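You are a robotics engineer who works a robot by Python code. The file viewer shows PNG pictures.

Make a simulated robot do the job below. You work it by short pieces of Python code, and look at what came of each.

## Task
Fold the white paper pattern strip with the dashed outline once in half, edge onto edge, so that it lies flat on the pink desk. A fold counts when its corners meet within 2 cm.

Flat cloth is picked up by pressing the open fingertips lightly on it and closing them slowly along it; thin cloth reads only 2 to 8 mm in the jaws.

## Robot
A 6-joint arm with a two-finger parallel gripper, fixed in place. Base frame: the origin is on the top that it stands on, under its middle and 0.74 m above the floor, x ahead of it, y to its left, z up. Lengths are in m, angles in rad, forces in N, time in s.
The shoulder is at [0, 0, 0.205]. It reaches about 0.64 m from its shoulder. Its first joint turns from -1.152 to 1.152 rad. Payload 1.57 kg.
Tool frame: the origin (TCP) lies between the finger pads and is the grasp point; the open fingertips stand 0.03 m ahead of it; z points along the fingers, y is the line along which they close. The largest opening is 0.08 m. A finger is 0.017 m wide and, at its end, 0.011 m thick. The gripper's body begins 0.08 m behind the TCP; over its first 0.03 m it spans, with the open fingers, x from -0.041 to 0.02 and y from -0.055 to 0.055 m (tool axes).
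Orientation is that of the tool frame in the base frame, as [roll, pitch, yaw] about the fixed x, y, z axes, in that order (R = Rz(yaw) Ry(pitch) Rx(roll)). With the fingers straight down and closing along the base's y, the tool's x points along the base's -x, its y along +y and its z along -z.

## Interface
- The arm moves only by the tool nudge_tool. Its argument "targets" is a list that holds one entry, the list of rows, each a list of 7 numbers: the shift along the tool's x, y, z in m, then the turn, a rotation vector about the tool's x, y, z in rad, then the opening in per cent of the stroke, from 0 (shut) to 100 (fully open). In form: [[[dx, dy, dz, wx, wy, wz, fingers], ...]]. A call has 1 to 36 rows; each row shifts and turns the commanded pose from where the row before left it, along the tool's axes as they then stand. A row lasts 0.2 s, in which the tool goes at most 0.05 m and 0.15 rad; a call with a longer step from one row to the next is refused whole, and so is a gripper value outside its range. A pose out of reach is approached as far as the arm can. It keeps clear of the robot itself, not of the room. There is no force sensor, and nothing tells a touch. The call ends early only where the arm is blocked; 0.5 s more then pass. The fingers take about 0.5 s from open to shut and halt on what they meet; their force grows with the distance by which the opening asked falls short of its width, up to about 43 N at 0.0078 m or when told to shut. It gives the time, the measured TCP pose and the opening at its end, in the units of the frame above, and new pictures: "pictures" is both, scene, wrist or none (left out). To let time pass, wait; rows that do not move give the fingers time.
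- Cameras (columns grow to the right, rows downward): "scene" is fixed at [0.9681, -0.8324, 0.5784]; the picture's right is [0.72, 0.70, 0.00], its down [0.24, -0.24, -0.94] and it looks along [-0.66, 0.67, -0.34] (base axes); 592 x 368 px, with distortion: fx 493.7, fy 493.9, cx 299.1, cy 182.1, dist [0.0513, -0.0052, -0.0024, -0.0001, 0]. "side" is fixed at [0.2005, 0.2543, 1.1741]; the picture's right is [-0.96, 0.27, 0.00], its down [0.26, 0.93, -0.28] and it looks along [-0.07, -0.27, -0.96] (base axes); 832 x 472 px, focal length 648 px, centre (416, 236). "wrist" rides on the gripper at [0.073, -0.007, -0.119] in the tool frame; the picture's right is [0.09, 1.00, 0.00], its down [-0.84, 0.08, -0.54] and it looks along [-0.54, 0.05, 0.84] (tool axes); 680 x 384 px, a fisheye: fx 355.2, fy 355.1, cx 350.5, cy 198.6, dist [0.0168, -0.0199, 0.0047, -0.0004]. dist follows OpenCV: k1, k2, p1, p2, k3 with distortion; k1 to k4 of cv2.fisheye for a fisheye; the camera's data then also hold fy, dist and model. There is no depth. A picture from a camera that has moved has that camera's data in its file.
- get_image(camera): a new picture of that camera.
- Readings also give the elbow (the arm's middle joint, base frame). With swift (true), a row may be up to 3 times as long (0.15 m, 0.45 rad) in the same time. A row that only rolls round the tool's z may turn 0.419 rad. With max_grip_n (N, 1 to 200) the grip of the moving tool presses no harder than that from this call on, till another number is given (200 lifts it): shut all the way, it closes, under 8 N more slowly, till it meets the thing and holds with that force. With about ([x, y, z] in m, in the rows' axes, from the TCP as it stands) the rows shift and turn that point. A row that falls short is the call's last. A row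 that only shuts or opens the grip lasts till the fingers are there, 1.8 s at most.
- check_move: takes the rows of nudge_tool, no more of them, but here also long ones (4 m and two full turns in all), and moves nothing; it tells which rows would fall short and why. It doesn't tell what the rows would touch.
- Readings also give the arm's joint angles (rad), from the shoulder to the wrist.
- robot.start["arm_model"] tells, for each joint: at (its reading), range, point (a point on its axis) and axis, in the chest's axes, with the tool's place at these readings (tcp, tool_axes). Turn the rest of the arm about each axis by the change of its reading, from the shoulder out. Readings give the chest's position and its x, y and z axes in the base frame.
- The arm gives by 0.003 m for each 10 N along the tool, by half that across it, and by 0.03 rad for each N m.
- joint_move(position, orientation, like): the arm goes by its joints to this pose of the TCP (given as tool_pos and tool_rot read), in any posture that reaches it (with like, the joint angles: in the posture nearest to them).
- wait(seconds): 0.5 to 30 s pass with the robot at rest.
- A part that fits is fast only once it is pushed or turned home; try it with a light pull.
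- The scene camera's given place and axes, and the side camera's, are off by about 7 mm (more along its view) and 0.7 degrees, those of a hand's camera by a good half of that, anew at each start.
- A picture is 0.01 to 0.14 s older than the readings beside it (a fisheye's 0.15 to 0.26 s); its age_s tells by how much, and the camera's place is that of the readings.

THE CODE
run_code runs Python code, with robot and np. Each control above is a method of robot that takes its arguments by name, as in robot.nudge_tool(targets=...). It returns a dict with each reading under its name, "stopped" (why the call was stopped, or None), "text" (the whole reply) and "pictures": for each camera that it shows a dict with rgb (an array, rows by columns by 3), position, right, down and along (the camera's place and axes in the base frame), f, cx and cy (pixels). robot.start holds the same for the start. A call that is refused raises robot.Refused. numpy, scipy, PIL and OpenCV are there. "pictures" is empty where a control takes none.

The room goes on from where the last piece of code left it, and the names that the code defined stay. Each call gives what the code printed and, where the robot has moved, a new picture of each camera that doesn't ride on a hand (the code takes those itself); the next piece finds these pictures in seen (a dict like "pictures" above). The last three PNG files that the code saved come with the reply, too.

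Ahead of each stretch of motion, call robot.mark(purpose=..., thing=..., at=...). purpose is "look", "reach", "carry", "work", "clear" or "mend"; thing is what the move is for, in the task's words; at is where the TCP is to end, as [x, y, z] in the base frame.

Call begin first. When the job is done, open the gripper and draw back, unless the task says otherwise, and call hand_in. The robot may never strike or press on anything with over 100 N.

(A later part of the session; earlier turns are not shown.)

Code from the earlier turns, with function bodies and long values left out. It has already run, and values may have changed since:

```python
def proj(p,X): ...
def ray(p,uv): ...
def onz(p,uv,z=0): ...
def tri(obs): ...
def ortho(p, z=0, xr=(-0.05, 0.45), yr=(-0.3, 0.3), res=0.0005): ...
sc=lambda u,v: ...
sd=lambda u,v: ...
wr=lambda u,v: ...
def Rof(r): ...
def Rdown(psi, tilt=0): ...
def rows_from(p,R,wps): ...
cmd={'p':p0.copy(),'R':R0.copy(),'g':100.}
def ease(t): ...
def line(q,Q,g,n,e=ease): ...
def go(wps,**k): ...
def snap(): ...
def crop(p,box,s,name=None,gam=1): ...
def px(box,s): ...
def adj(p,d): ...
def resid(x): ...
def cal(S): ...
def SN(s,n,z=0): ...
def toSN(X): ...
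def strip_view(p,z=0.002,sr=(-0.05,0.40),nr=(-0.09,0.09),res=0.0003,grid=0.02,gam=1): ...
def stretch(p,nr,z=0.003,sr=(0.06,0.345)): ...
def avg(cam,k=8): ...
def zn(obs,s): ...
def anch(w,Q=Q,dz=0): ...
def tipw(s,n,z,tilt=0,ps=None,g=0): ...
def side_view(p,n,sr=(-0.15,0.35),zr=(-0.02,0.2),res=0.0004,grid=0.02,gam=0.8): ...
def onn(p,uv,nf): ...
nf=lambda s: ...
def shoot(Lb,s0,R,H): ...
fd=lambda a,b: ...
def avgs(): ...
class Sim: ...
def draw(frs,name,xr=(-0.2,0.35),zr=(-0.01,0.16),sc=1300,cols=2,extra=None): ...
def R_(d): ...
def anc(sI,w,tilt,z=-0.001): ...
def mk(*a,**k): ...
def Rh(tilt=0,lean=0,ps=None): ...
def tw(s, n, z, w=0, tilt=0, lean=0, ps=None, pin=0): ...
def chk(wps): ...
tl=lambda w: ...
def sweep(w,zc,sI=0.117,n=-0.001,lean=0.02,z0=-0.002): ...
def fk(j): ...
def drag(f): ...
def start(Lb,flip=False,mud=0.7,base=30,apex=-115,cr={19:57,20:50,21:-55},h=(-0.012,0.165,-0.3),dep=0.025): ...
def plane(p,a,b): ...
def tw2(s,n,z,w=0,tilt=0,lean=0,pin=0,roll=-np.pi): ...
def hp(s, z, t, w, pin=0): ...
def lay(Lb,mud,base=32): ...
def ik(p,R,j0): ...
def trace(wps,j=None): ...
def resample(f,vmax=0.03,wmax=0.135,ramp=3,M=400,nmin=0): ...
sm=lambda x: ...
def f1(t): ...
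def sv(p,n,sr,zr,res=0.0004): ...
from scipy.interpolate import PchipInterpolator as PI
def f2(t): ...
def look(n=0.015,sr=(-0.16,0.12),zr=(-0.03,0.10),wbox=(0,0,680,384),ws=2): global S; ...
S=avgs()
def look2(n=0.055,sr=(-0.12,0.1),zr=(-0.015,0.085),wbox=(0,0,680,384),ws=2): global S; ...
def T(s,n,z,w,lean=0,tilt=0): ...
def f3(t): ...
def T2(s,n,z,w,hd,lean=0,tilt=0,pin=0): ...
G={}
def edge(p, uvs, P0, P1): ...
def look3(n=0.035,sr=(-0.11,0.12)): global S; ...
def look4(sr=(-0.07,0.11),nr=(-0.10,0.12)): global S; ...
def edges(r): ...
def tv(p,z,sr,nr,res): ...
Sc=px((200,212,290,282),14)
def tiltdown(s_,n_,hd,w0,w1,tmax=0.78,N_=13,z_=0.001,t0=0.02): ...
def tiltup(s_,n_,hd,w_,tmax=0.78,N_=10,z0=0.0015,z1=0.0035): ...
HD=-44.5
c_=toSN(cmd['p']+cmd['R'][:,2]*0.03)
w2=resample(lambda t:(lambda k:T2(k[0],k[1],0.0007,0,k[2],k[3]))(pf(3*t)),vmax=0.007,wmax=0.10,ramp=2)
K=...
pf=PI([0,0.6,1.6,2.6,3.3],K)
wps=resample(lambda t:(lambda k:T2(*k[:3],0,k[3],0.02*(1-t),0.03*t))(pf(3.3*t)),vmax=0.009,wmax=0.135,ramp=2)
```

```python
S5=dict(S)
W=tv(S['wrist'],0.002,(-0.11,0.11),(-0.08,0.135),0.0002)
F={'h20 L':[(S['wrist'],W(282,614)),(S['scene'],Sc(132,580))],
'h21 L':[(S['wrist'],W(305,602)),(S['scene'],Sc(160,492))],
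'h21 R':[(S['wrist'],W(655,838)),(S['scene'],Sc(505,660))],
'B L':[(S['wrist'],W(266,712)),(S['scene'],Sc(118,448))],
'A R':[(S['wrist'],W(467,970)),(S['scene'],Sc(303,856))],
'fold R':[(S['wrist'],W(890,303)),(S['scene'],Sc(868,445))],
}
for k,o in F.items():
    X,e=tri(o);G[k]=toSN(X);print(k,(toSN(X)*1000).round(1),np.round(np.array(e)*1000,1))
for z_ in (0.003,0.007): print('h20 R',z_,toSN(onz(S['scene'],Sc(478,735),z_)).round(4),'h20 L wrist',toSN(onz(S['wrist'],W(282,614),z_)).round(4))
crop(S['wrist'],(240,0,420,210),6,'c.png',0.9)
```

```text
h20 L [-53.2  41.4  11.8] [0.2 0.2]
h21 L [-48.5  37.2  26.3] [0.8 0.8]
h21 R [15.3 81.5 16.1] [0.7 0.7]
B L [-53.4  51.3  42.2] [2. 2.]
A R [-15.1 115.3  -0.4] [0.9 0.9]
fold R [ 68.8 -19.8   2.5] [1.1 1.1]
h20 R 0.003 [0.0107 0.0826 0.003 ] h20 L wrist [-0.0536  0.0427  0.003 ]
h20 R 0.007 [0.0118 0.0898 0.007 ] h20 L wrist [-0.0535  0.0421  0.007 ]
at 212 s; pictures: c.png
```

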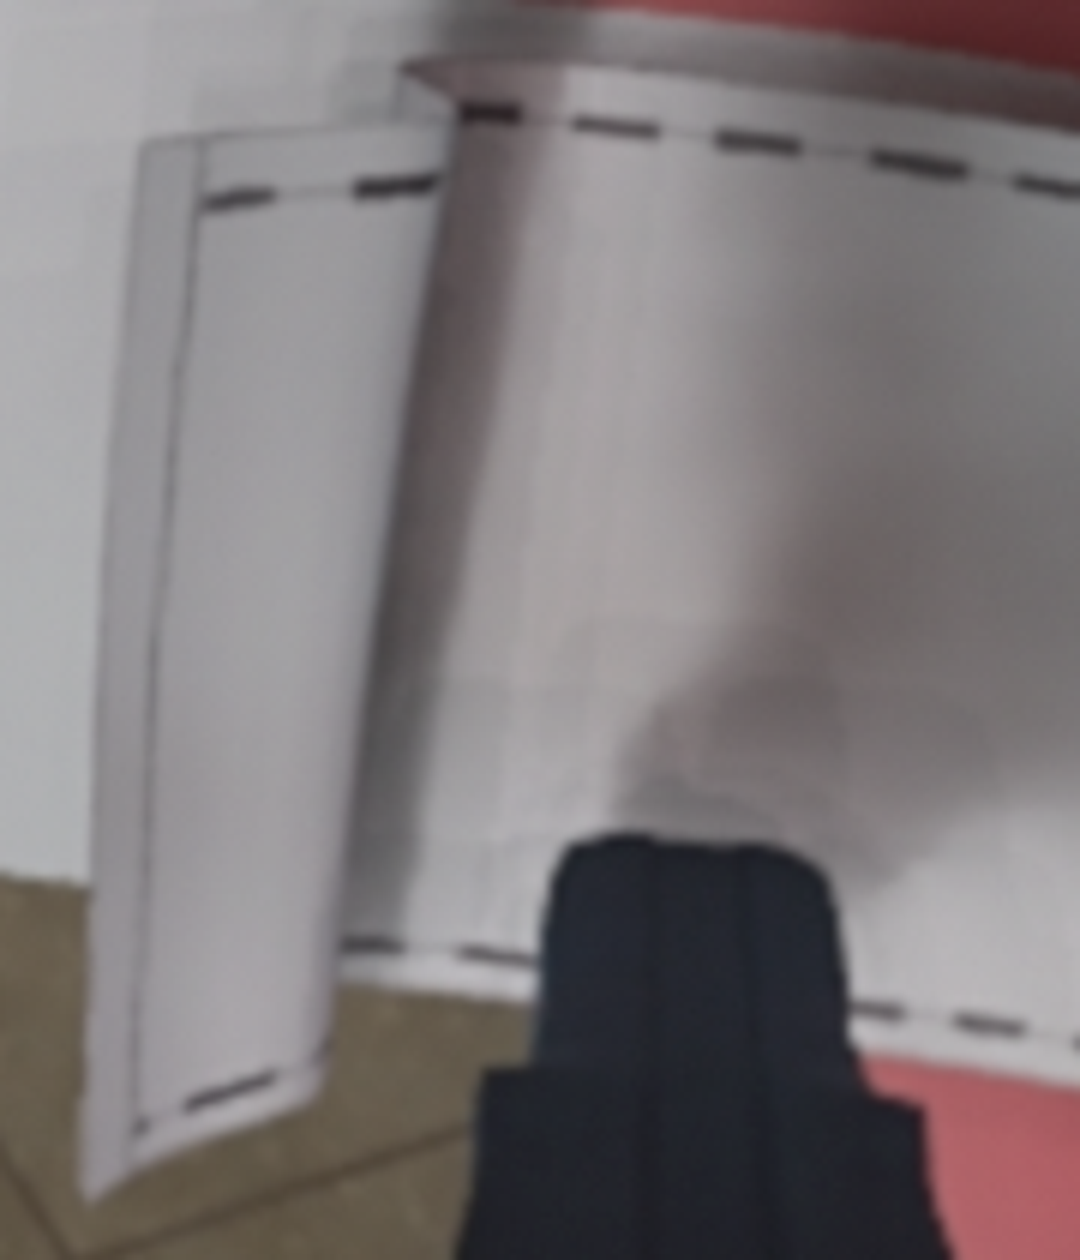

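```python
wps=[T2(0.0125,0.053,0.0095,0,-75.5,0,0.03),T2(0.010,0.0595,0.0065,0,-77.3,0,0.03),T2(0.0085,0.0622,0.0035,0,-77.8,0,0.03),T2(0.0085,0.0622,0.0012,0,-77.8,0,0.03),T2(0.0085,0.0622,0.0007,0,-77.8,0,0.03)]
K=np.array([(0.0085,0.0622,-77.8),(0.028,0.054,-61),(0.050,0.051,-45)]);pf=PI([0,1,2],K)
wps+=resample(lambda t:(lambda k:T2(k[0],k[1],0.0007,0,k[2],0,0.03))(pf(2*t)),vmax=0.006,wmax=0.09,ramp=2)
for i in range(1,9): wps.append(T2(0.050,0.051,0.0007,0.028*i/8,-45,0,0.03,-1))
wps.append(wps[-1])
print(len(wps),chk(wps))
if 'every row' in chk(wps):
    robot.mark(purpose='work',thing='set the crinkle of the white paper pattern strip on the desk edge and stroke it flat',at=[float(x) for x in wps[-1][0]])
    r=go(wps);edges(r);look4(sr=(-0.06,0.11),nr=(-0.08,0.135))
```

```text
24 every row is in reach
stopped None t 216.5 pos [0.1458, -0.167, 0.031] cmd [ 0.1447 -0.1679  0.0311] rot [-3.122, -0.002, -2.353] err [-0.01   0.002 -0.003] w 0.0277 j [0.667, 0.377, 0.0, 2.297, -0.012, 0.449, -1.445]
I edge [0.0513 0.0509 0.0007] O edge [0.0514 0.0786 0.0013]
cam [-0.0197  0.0721  0.1485]
at 216 s; pictures: scene, side, c.png, a.png, b.png
```

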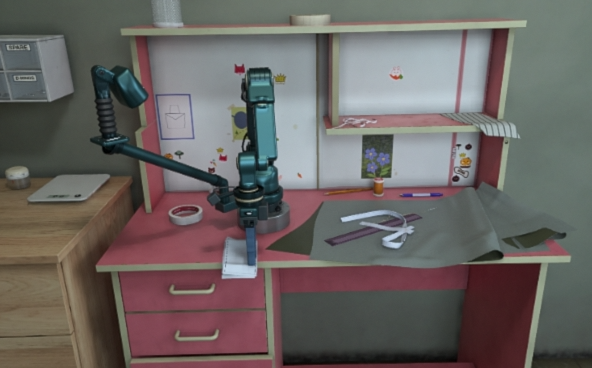

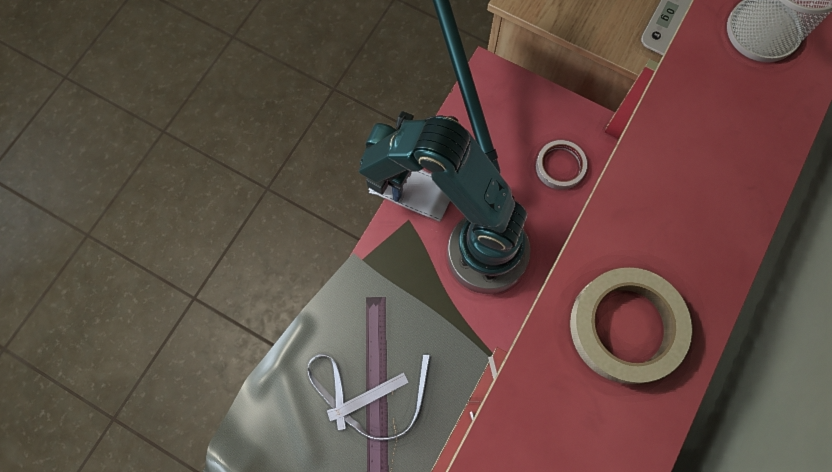

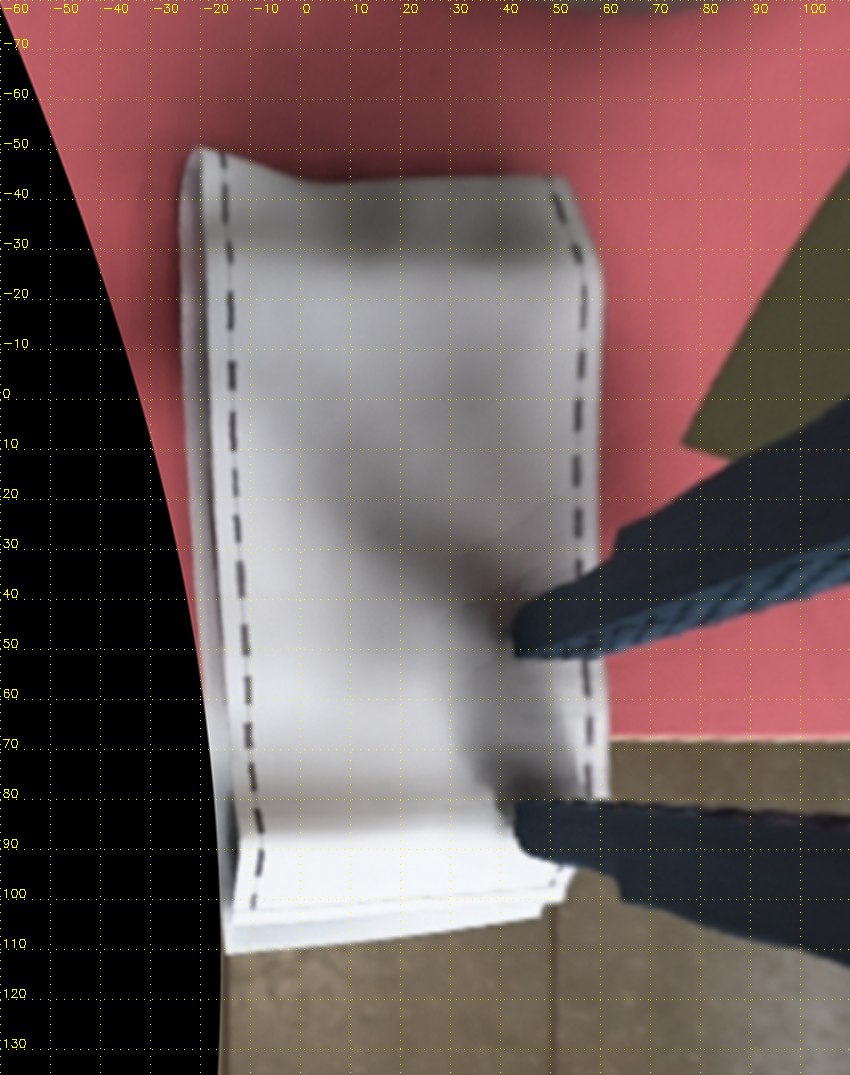

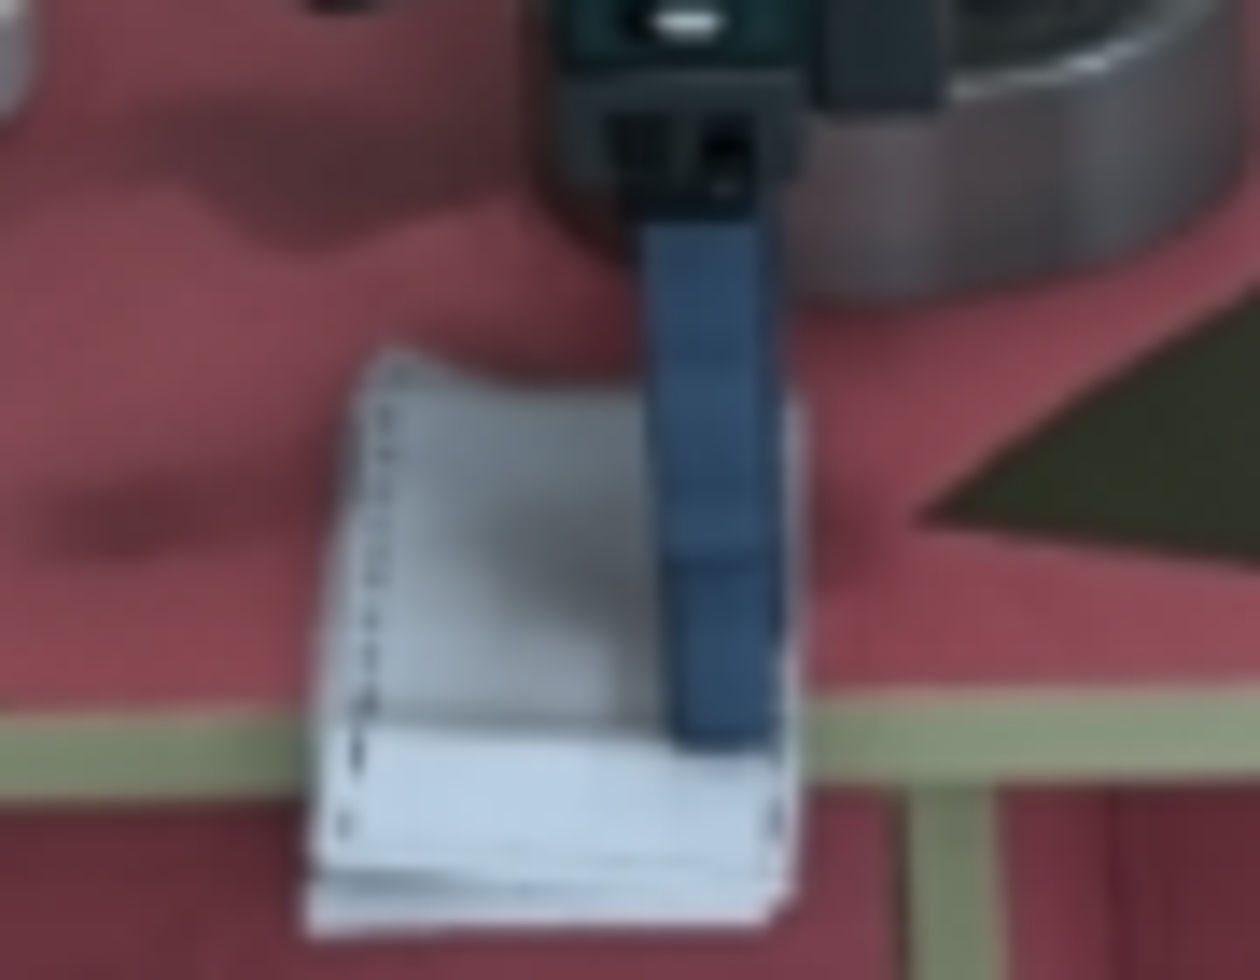

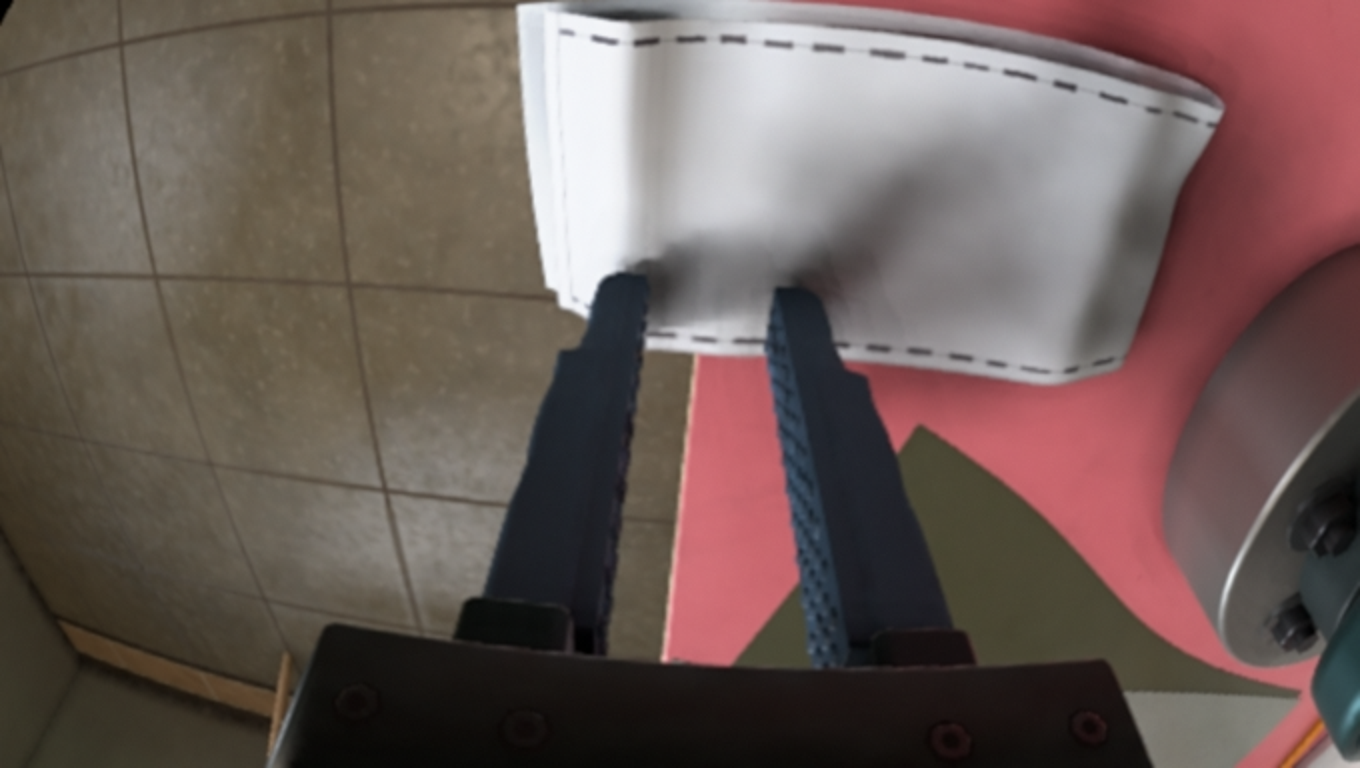

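```python
wps=[T2(0.050,0.051,0.0,0.028,-45,0,0.035,-1),T2(0.050,0.0483,0.0,0.0313,-45,0,0.035,-1),T2(0.050,0.0455,0.0,0.0346,-45,0,0.035,-1),T2(0.050,0.0455,0.0,0.0346,-45,0,0.035,-1)]
robot.mark(purpose='work',thing='set the crinkle of the white paper pattern strip on the desk edge',at=[float(x) for x in wps[-1][0]])
r=go(wps);edges(r);look4(sr=(-0.06,0.11),nr=(-0.08,0.135));crop(S['wrist'],(240,0,460,200),6,'b.png',1.6)
```

```text
stopped None t 217.3 pos [0.1444, -0.167, 0.0316] cmd [ 0.1431 -0.1663  0.0306] rot [-3.116, -0.003, -2.353] err [-0.009  0.003 -0.003] w 0.0342 j [0.665, 0.368, 0.0, 2.313, -0.014, 0.435, -1.442]
I edge [0.0503 0.0469 0.0012] O edge [0.0504 0.0811 0.002 ]
cam [-0.0193  0.0699  0.1487]
at 217 s; pictures: scene, side, c.png, a.png, b.png
```

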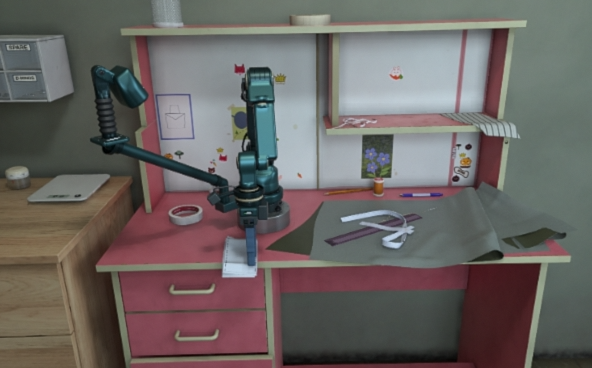

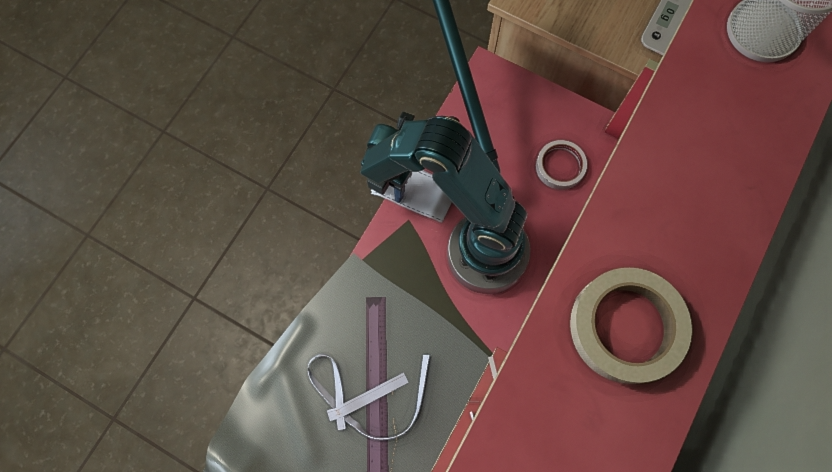

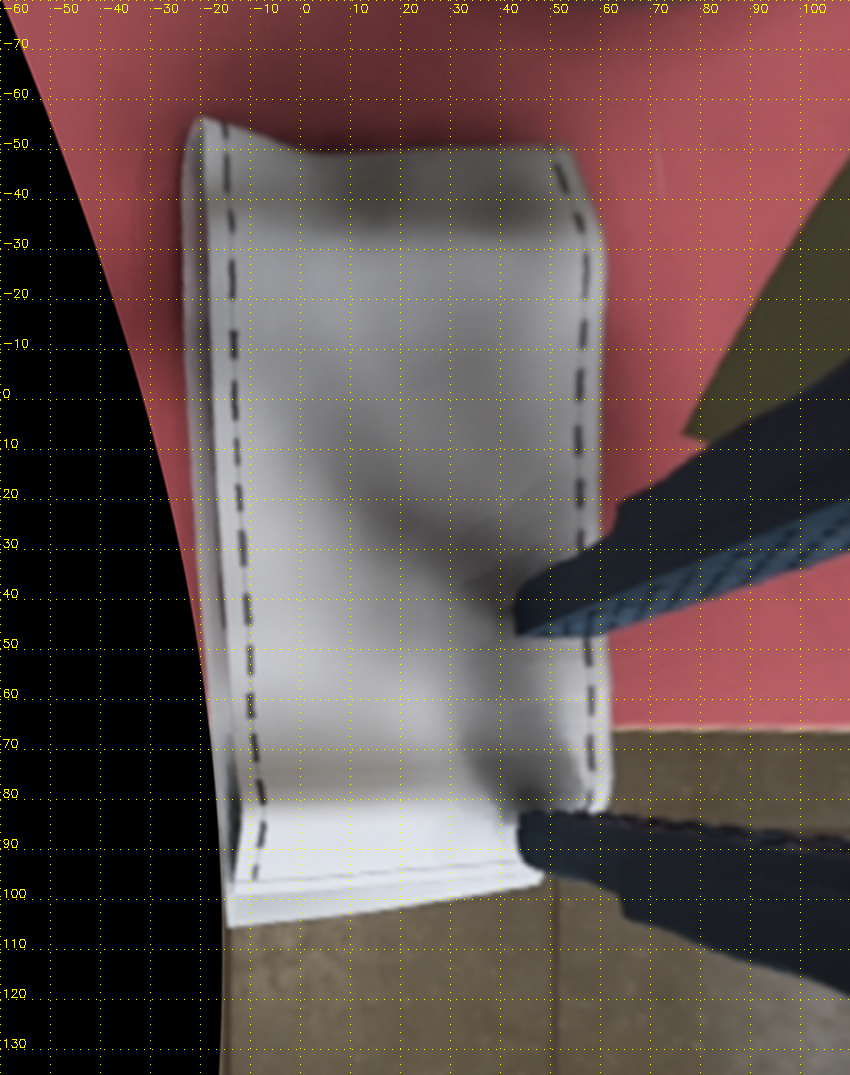

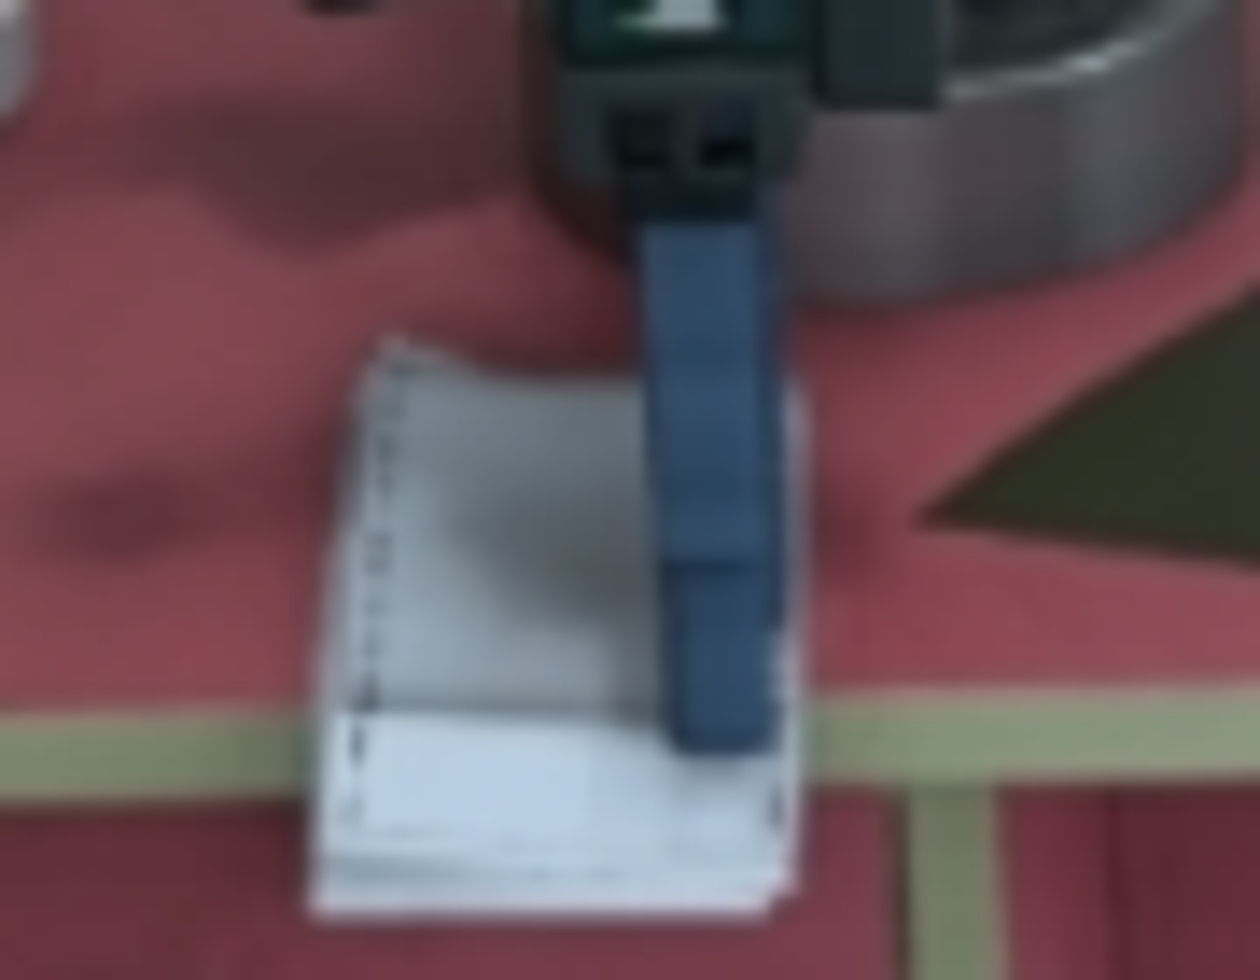

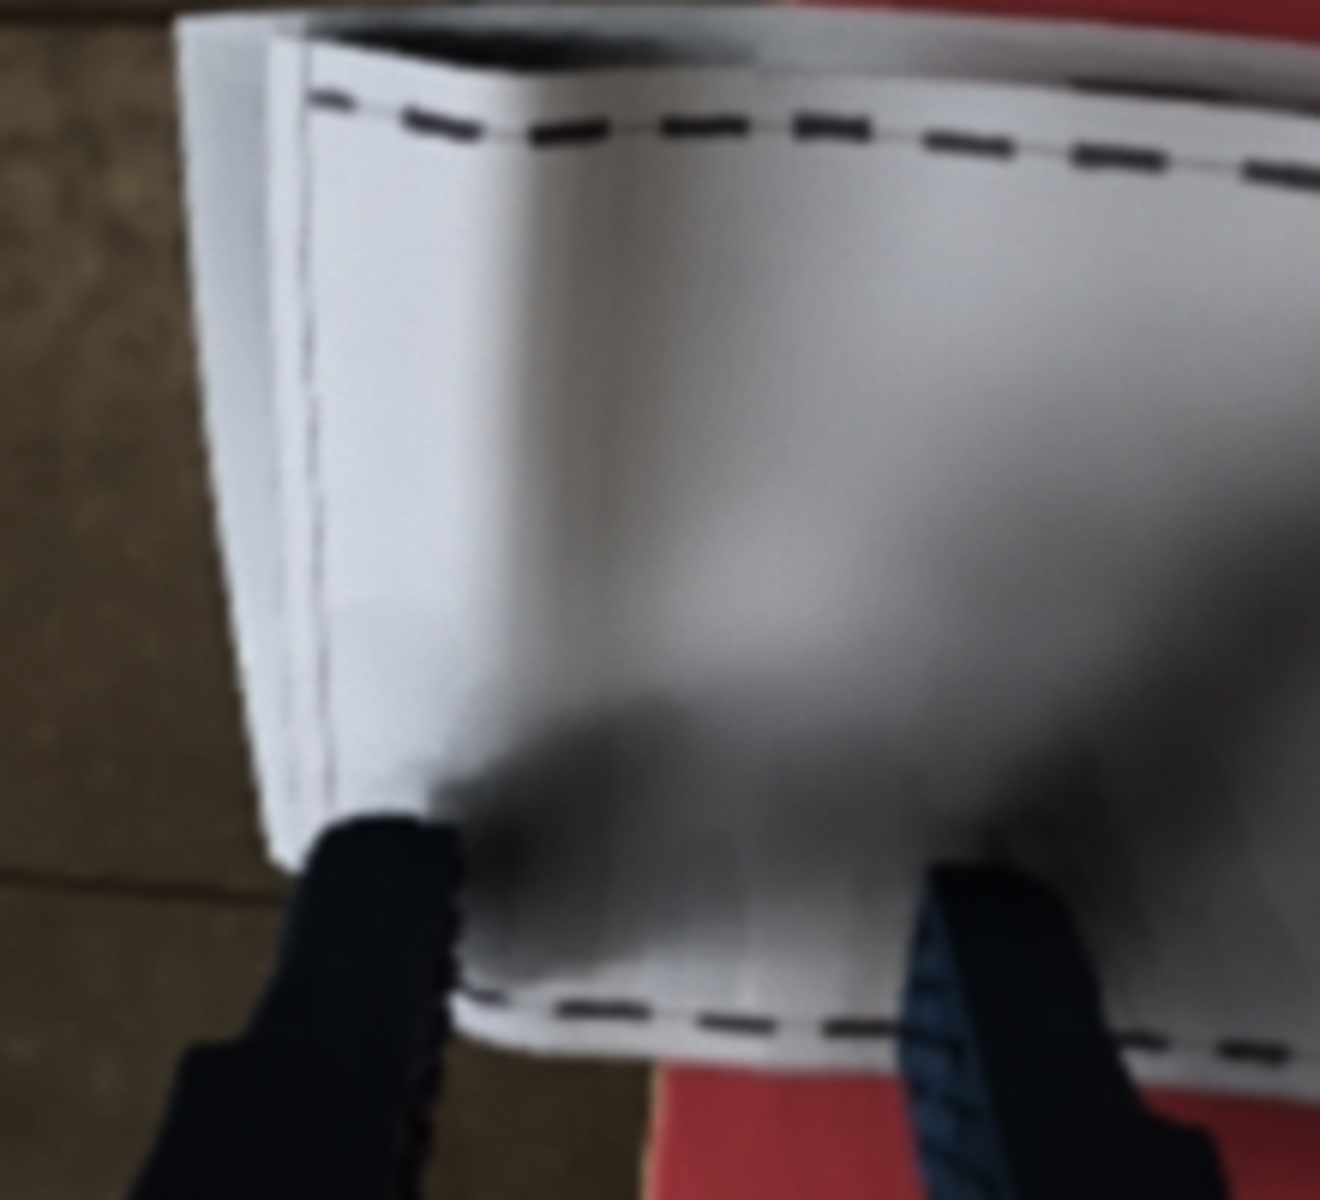

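```python
N_=7;wps=[]
for i in range(1,N_+1):
    x=i/N_;e=0.5*(x+sm(x));wps.append(T2(0.050,0.0458,0.0002,0.0346 if i<5 else 0.0312,-45,0,0.035-0.385*e,-1))
wps.append(wps[-1]);print(chk(wps))
robot.mark(purpose='work',thing='unbend the right part of the crinkle of the white paper pattern strip over the desk edge',at=[float(x) for x in wps[-1][0]])
r=go(wps);edges(r);look4(sr=(-0.06,0.11),nr=(-0.08,0.135))
```

```text
every row is in reach
stopped None t 219.3 pos [0.1492, -0.1711, 0.0237] cmd [ 0.1494 -0.1726  0.023 ] rot [2.788, 0.002, -2.351] err [-0.004 -0.    -0.006] w 0.0306 j [0.703, 0.696, 0.0, 1.785, 0.033, 1.012, -1.517]
I edge [0.0508 0.0448 0.0009] O edge [ 0.051   0.0735 -0.0097]
cam [-0.0213  0.1202  0.1296]
at 219 s; pictures: scene, side, c.png, a.png, b.png
```

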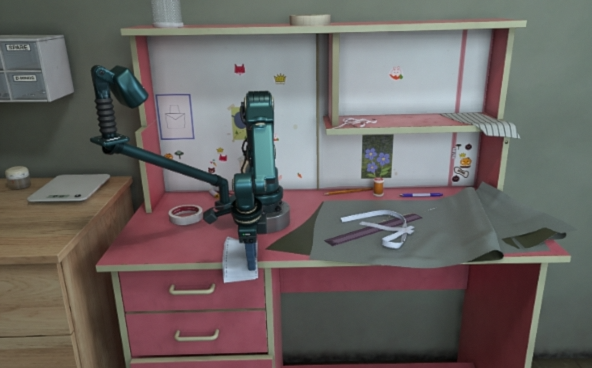

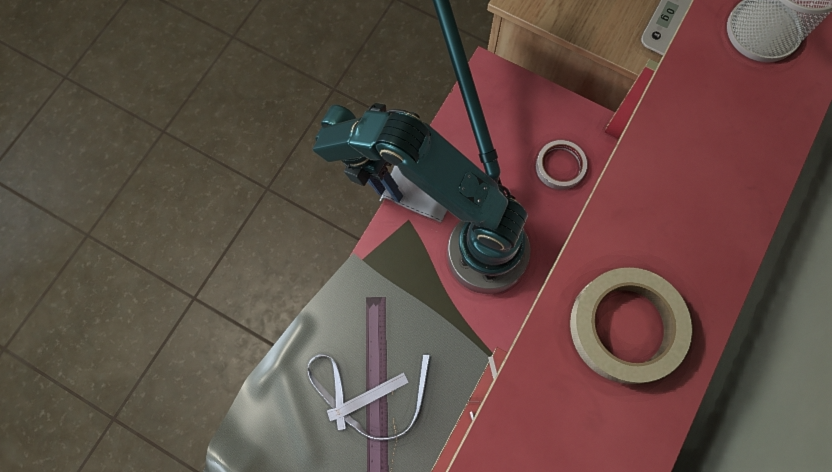

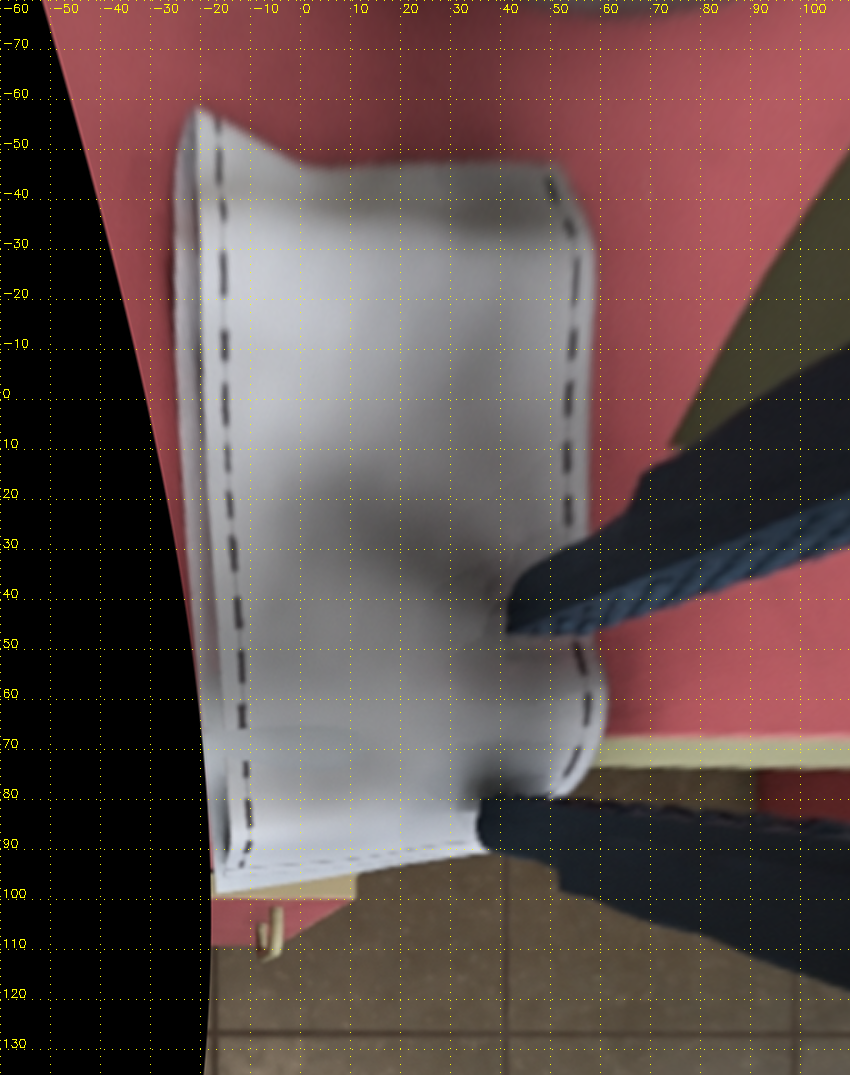

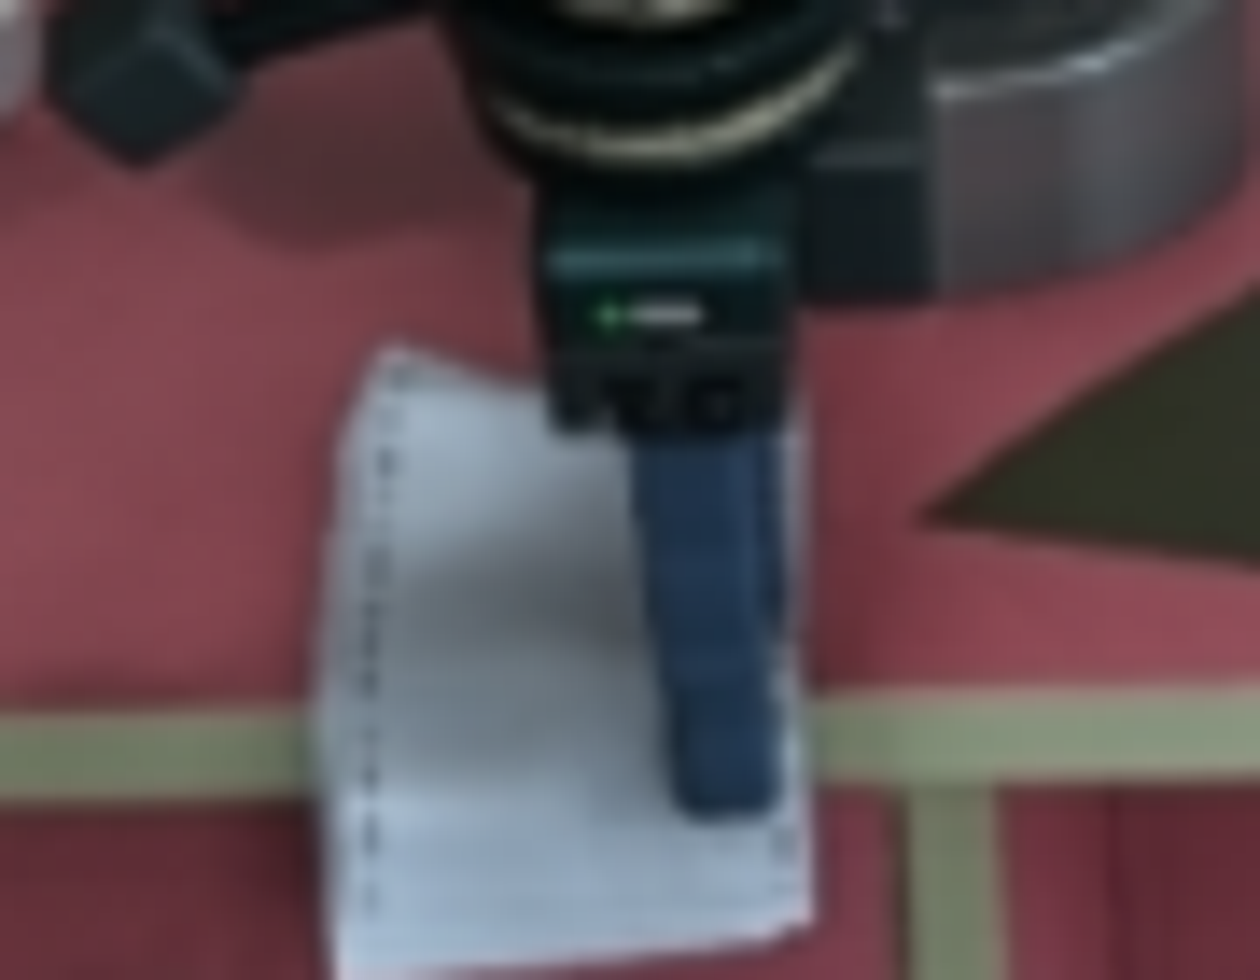

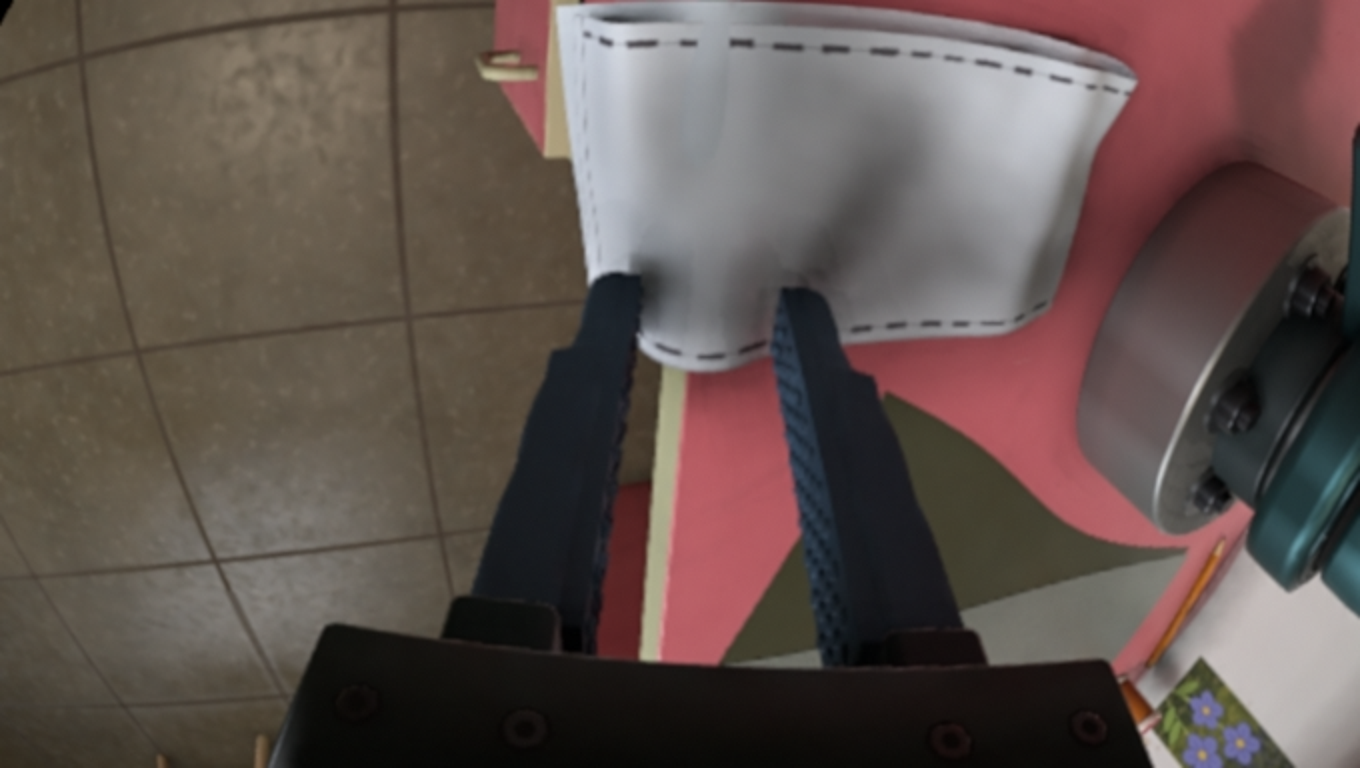

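```python
wps=tiltup(0.050,0.0458,-45,0.0312,tmax=0.35,N_=5,z0=0.0005,z1=0.002)+[T2(s_,n_,z_,0.0312,-45,0,0,-1) for s_,n_,z_ in ((0.050,0.0458,0.009),(0.050,0.0455,0.020),(0.049,0.044,0.033),(0.043,0.043,0.044),(0.030,0.043,0.049),(0.014,0.044,0.049),(0.002,0.045,0.047),(-0.003,0.045,0.045))]
print(chk(wps))
robot.mark(purpose='reach',thing='the left part of the crinkle of the white paper pattern strip',at=[float(x) for x in wps[-1][0]])
r=go(wps);look4(sr=(-0.06,0.11),nr=(-0.08,0.135));crop(S['side'],(345,140,465,240),11,'b.png',0.8)
```

```text
every row is in reach
stopped None t 222.3 pos [0.105, -0.2023, 0.0756] cmd [ 0.1048 -0.2029  0.075 ] rot [3.131, 0.0, -2.353] err [-0.011  0.    -0.003] w 0.0306 j [0.913, 0.258, 0.0, 2.154, -0.005, 0.74, -1.698]
cam [-0.073   0.0722  0.1929]
at 222 s; pictures: scene, side, c.png, a.png, b.png
```

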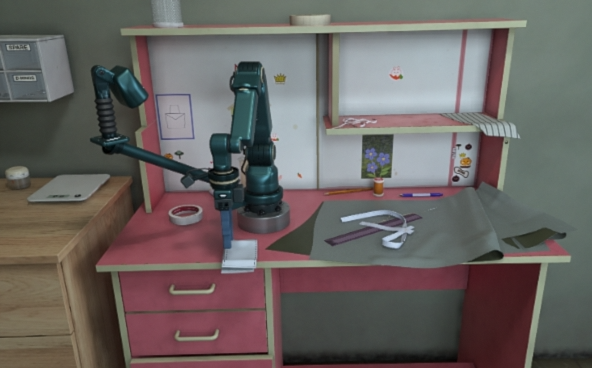

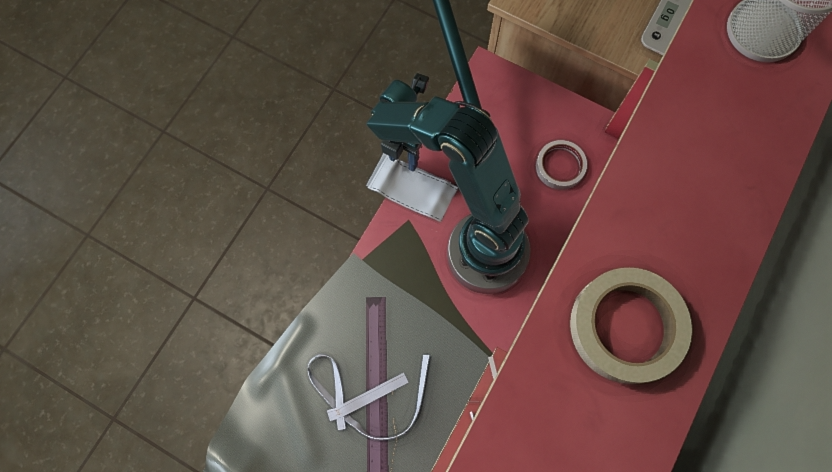

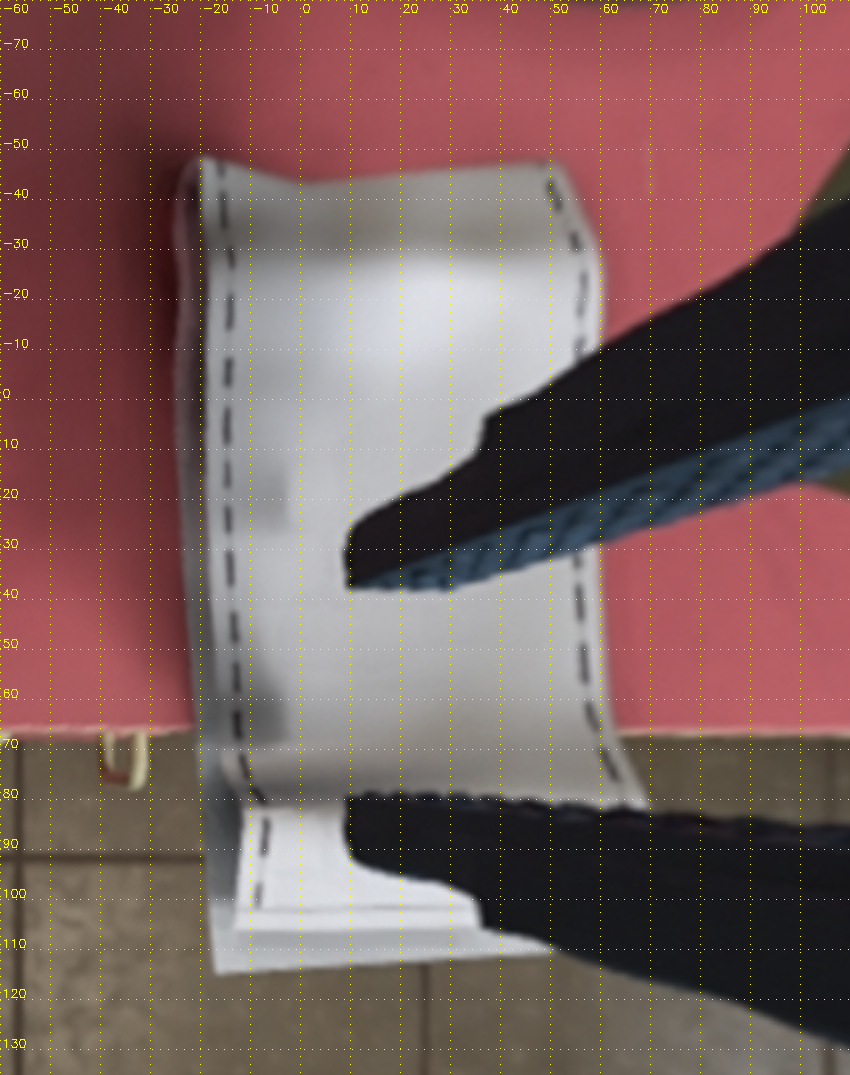

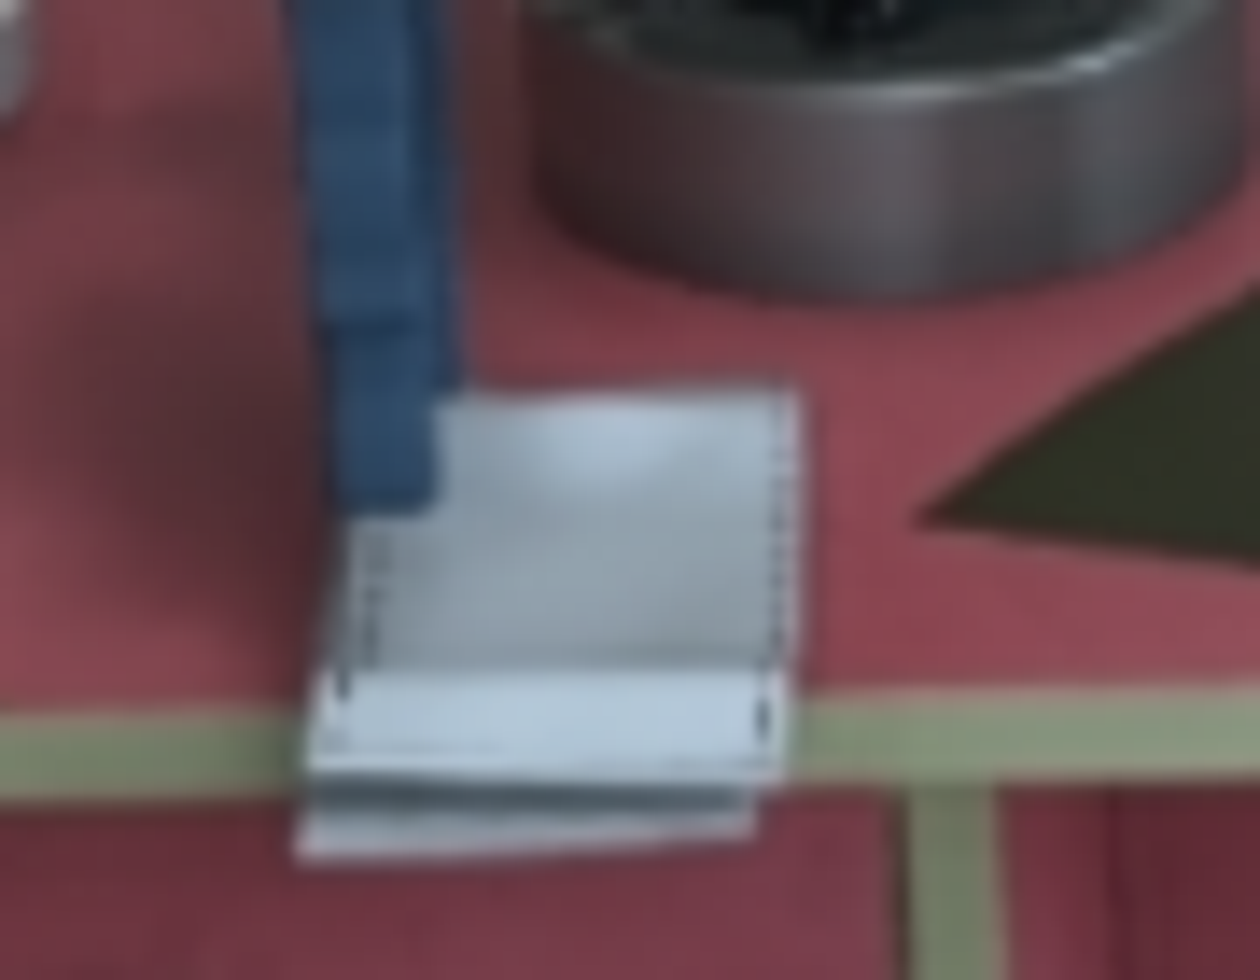

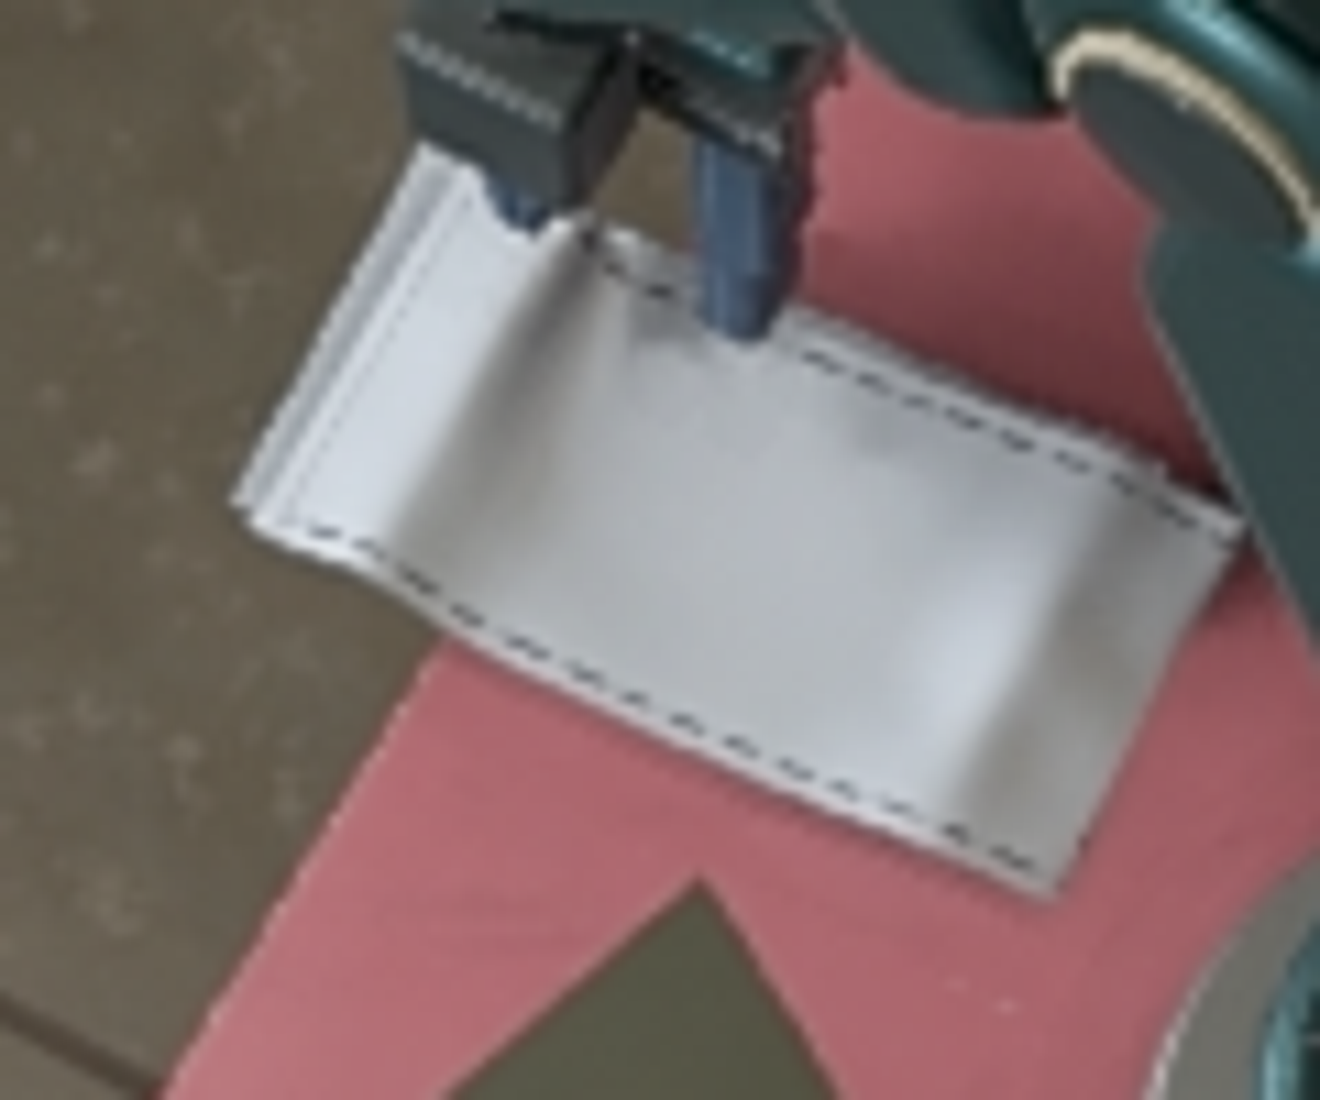

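```python
S6=dict(S)
W=tv(S['wrist'],0.002,(-0.06,0.11),(-0.08,0.135),0.0002);Sd=px((345,140,465,240),11)
F={'B L':[(S['wrist'],W(234,930)),(S['scene'],Sc(305,772))],
'A L':[(S['wrist'],W(216,975)),(S['scene'],Sc(293,862))],
'B R':[(S['side'],Sd(246,522)),(S['scene'],Sc(787,790))],
'A R':[(S['side'],Sd(228,502)),(S['scene'],Sc(755,836))],
'h21 L':[(S['wrist'],W(243,808)),(S['scene'],Sc(322,670))],
'h21 R':[(S['side'],Sd(352,568)),(S['scene'],Sc(790,668))],
'fold L':[(S['wrist'],W(200,156)),(S['side'],Sd(1250,520))],
'fold R':[(S['wrist'],W(560,162)),(S['side'],Sd(1055,900))],
}
for k,o in F.items():
    X,e=tri(o);G[k]=toSN(X);print(k,(toSN(X)*1000).round(1),np.round(np.array(e)*1000,1))
print('gaps',np.linalg.norm(G['B L']-G['A L']),np.linalg.norm(G['B R']-G['A R']))
```

```text
B L [-15.  104.7   9.1] [0.4 0.4]
A L [-15.9 115.7  -1.1] [0. 0.]
B R [ 63.8 105.3   4.2] [0.3 0.3]
A R [ 59.7 111.3  -1.1] [0.7 0.7]
h21 L [-15.1  80.9  14.8] [0.4 0.4]
h21 R [63.9 82.6 14.1] [0.6 0.6]
fold L [-21.6 -46.3   6.5] [0.5 0.5]
fold R [ 53.3 -49.5  -0.3] [0.5 0.5]
gaps 0.01501716752985141 0.00896371923500883
at 222 s; pictures: none, as the robot has not moved
```

```python
c_=toSN(cmd['p']+cmd['R'][:,2]*0.03)
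K=np.array([(c_[0],c_[1],0.045,-45),(0.011,0.055,0.034,-52),(0.020,0.051,0.018,-57),(0.021,0.050,0.007,-58)]);pf=PI([0,1,2,2.7],K)
wps=[]
for t,w_ in zip((0.3,0.7,1.1,1.5,1.9,2.3,2.7),(0.025,0.018,0.011,0.005,0,0,0)):
    k=pf(t);wps.append(T2(*k[:3],w_,k[3]))
wps+=[T2(0.021,0.050,z_,0,-58) for z_ in (0.003,0.001,0.0003)]
K=np.array([(0.021,0.050,-58),(0.010,0.034,-38),(0.0,0.016,-10),(-0.004,0.004,22)]);pf=PI([0,1,2,3],K)
w2=resample(lambda t:(lambda k:T2(k[0],k[1],0.0004,0,k[2]))(pf(3*t)),vmax=0.007,wmax=0.09,ramp=2)
print(len(wps),len(w2),chk(wps+w2));trace(wps[-1:]+w2[-1:])
if 'every row' in chk(wps+w2):
    robot.mark(purpose='carry',thing='slide the folded white paper pattern strip back to lie flat on the pink desk',at=[float(x) for x in w2[-1][0]])
    r=go(wps+w2);look3(sr=(-0.14,0.10));crop(S['scene'],(180,215,280,265),14,'a.png',1.1)
```

```text
10 18 every row is in reach
[0.021 0.05  0.   ] [ 0.81  0.37  2.33  0.    0.45 -1.37] 6e-14
[-0.004  0.004  0.   ] [ 0.96  0.27  2.52  0.    0.35 -2.92] 9e-14
stopped None t 228.3 pos [0.064, -0.1641, 0.0305] cmd [ 0.064  -0.1636  0.0304] rot [3.137, 0.003, -1.183] err [-0.005 -0.003 -0.004] w 0.0 j [0.96, 0.264, 0.0, 2.519, -0.009, 0.367, -2.909]
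cam [-0.0222  0.0747  0.1479]
at 228 s; pictures: scene, side, c.png, b.png, a.png
```

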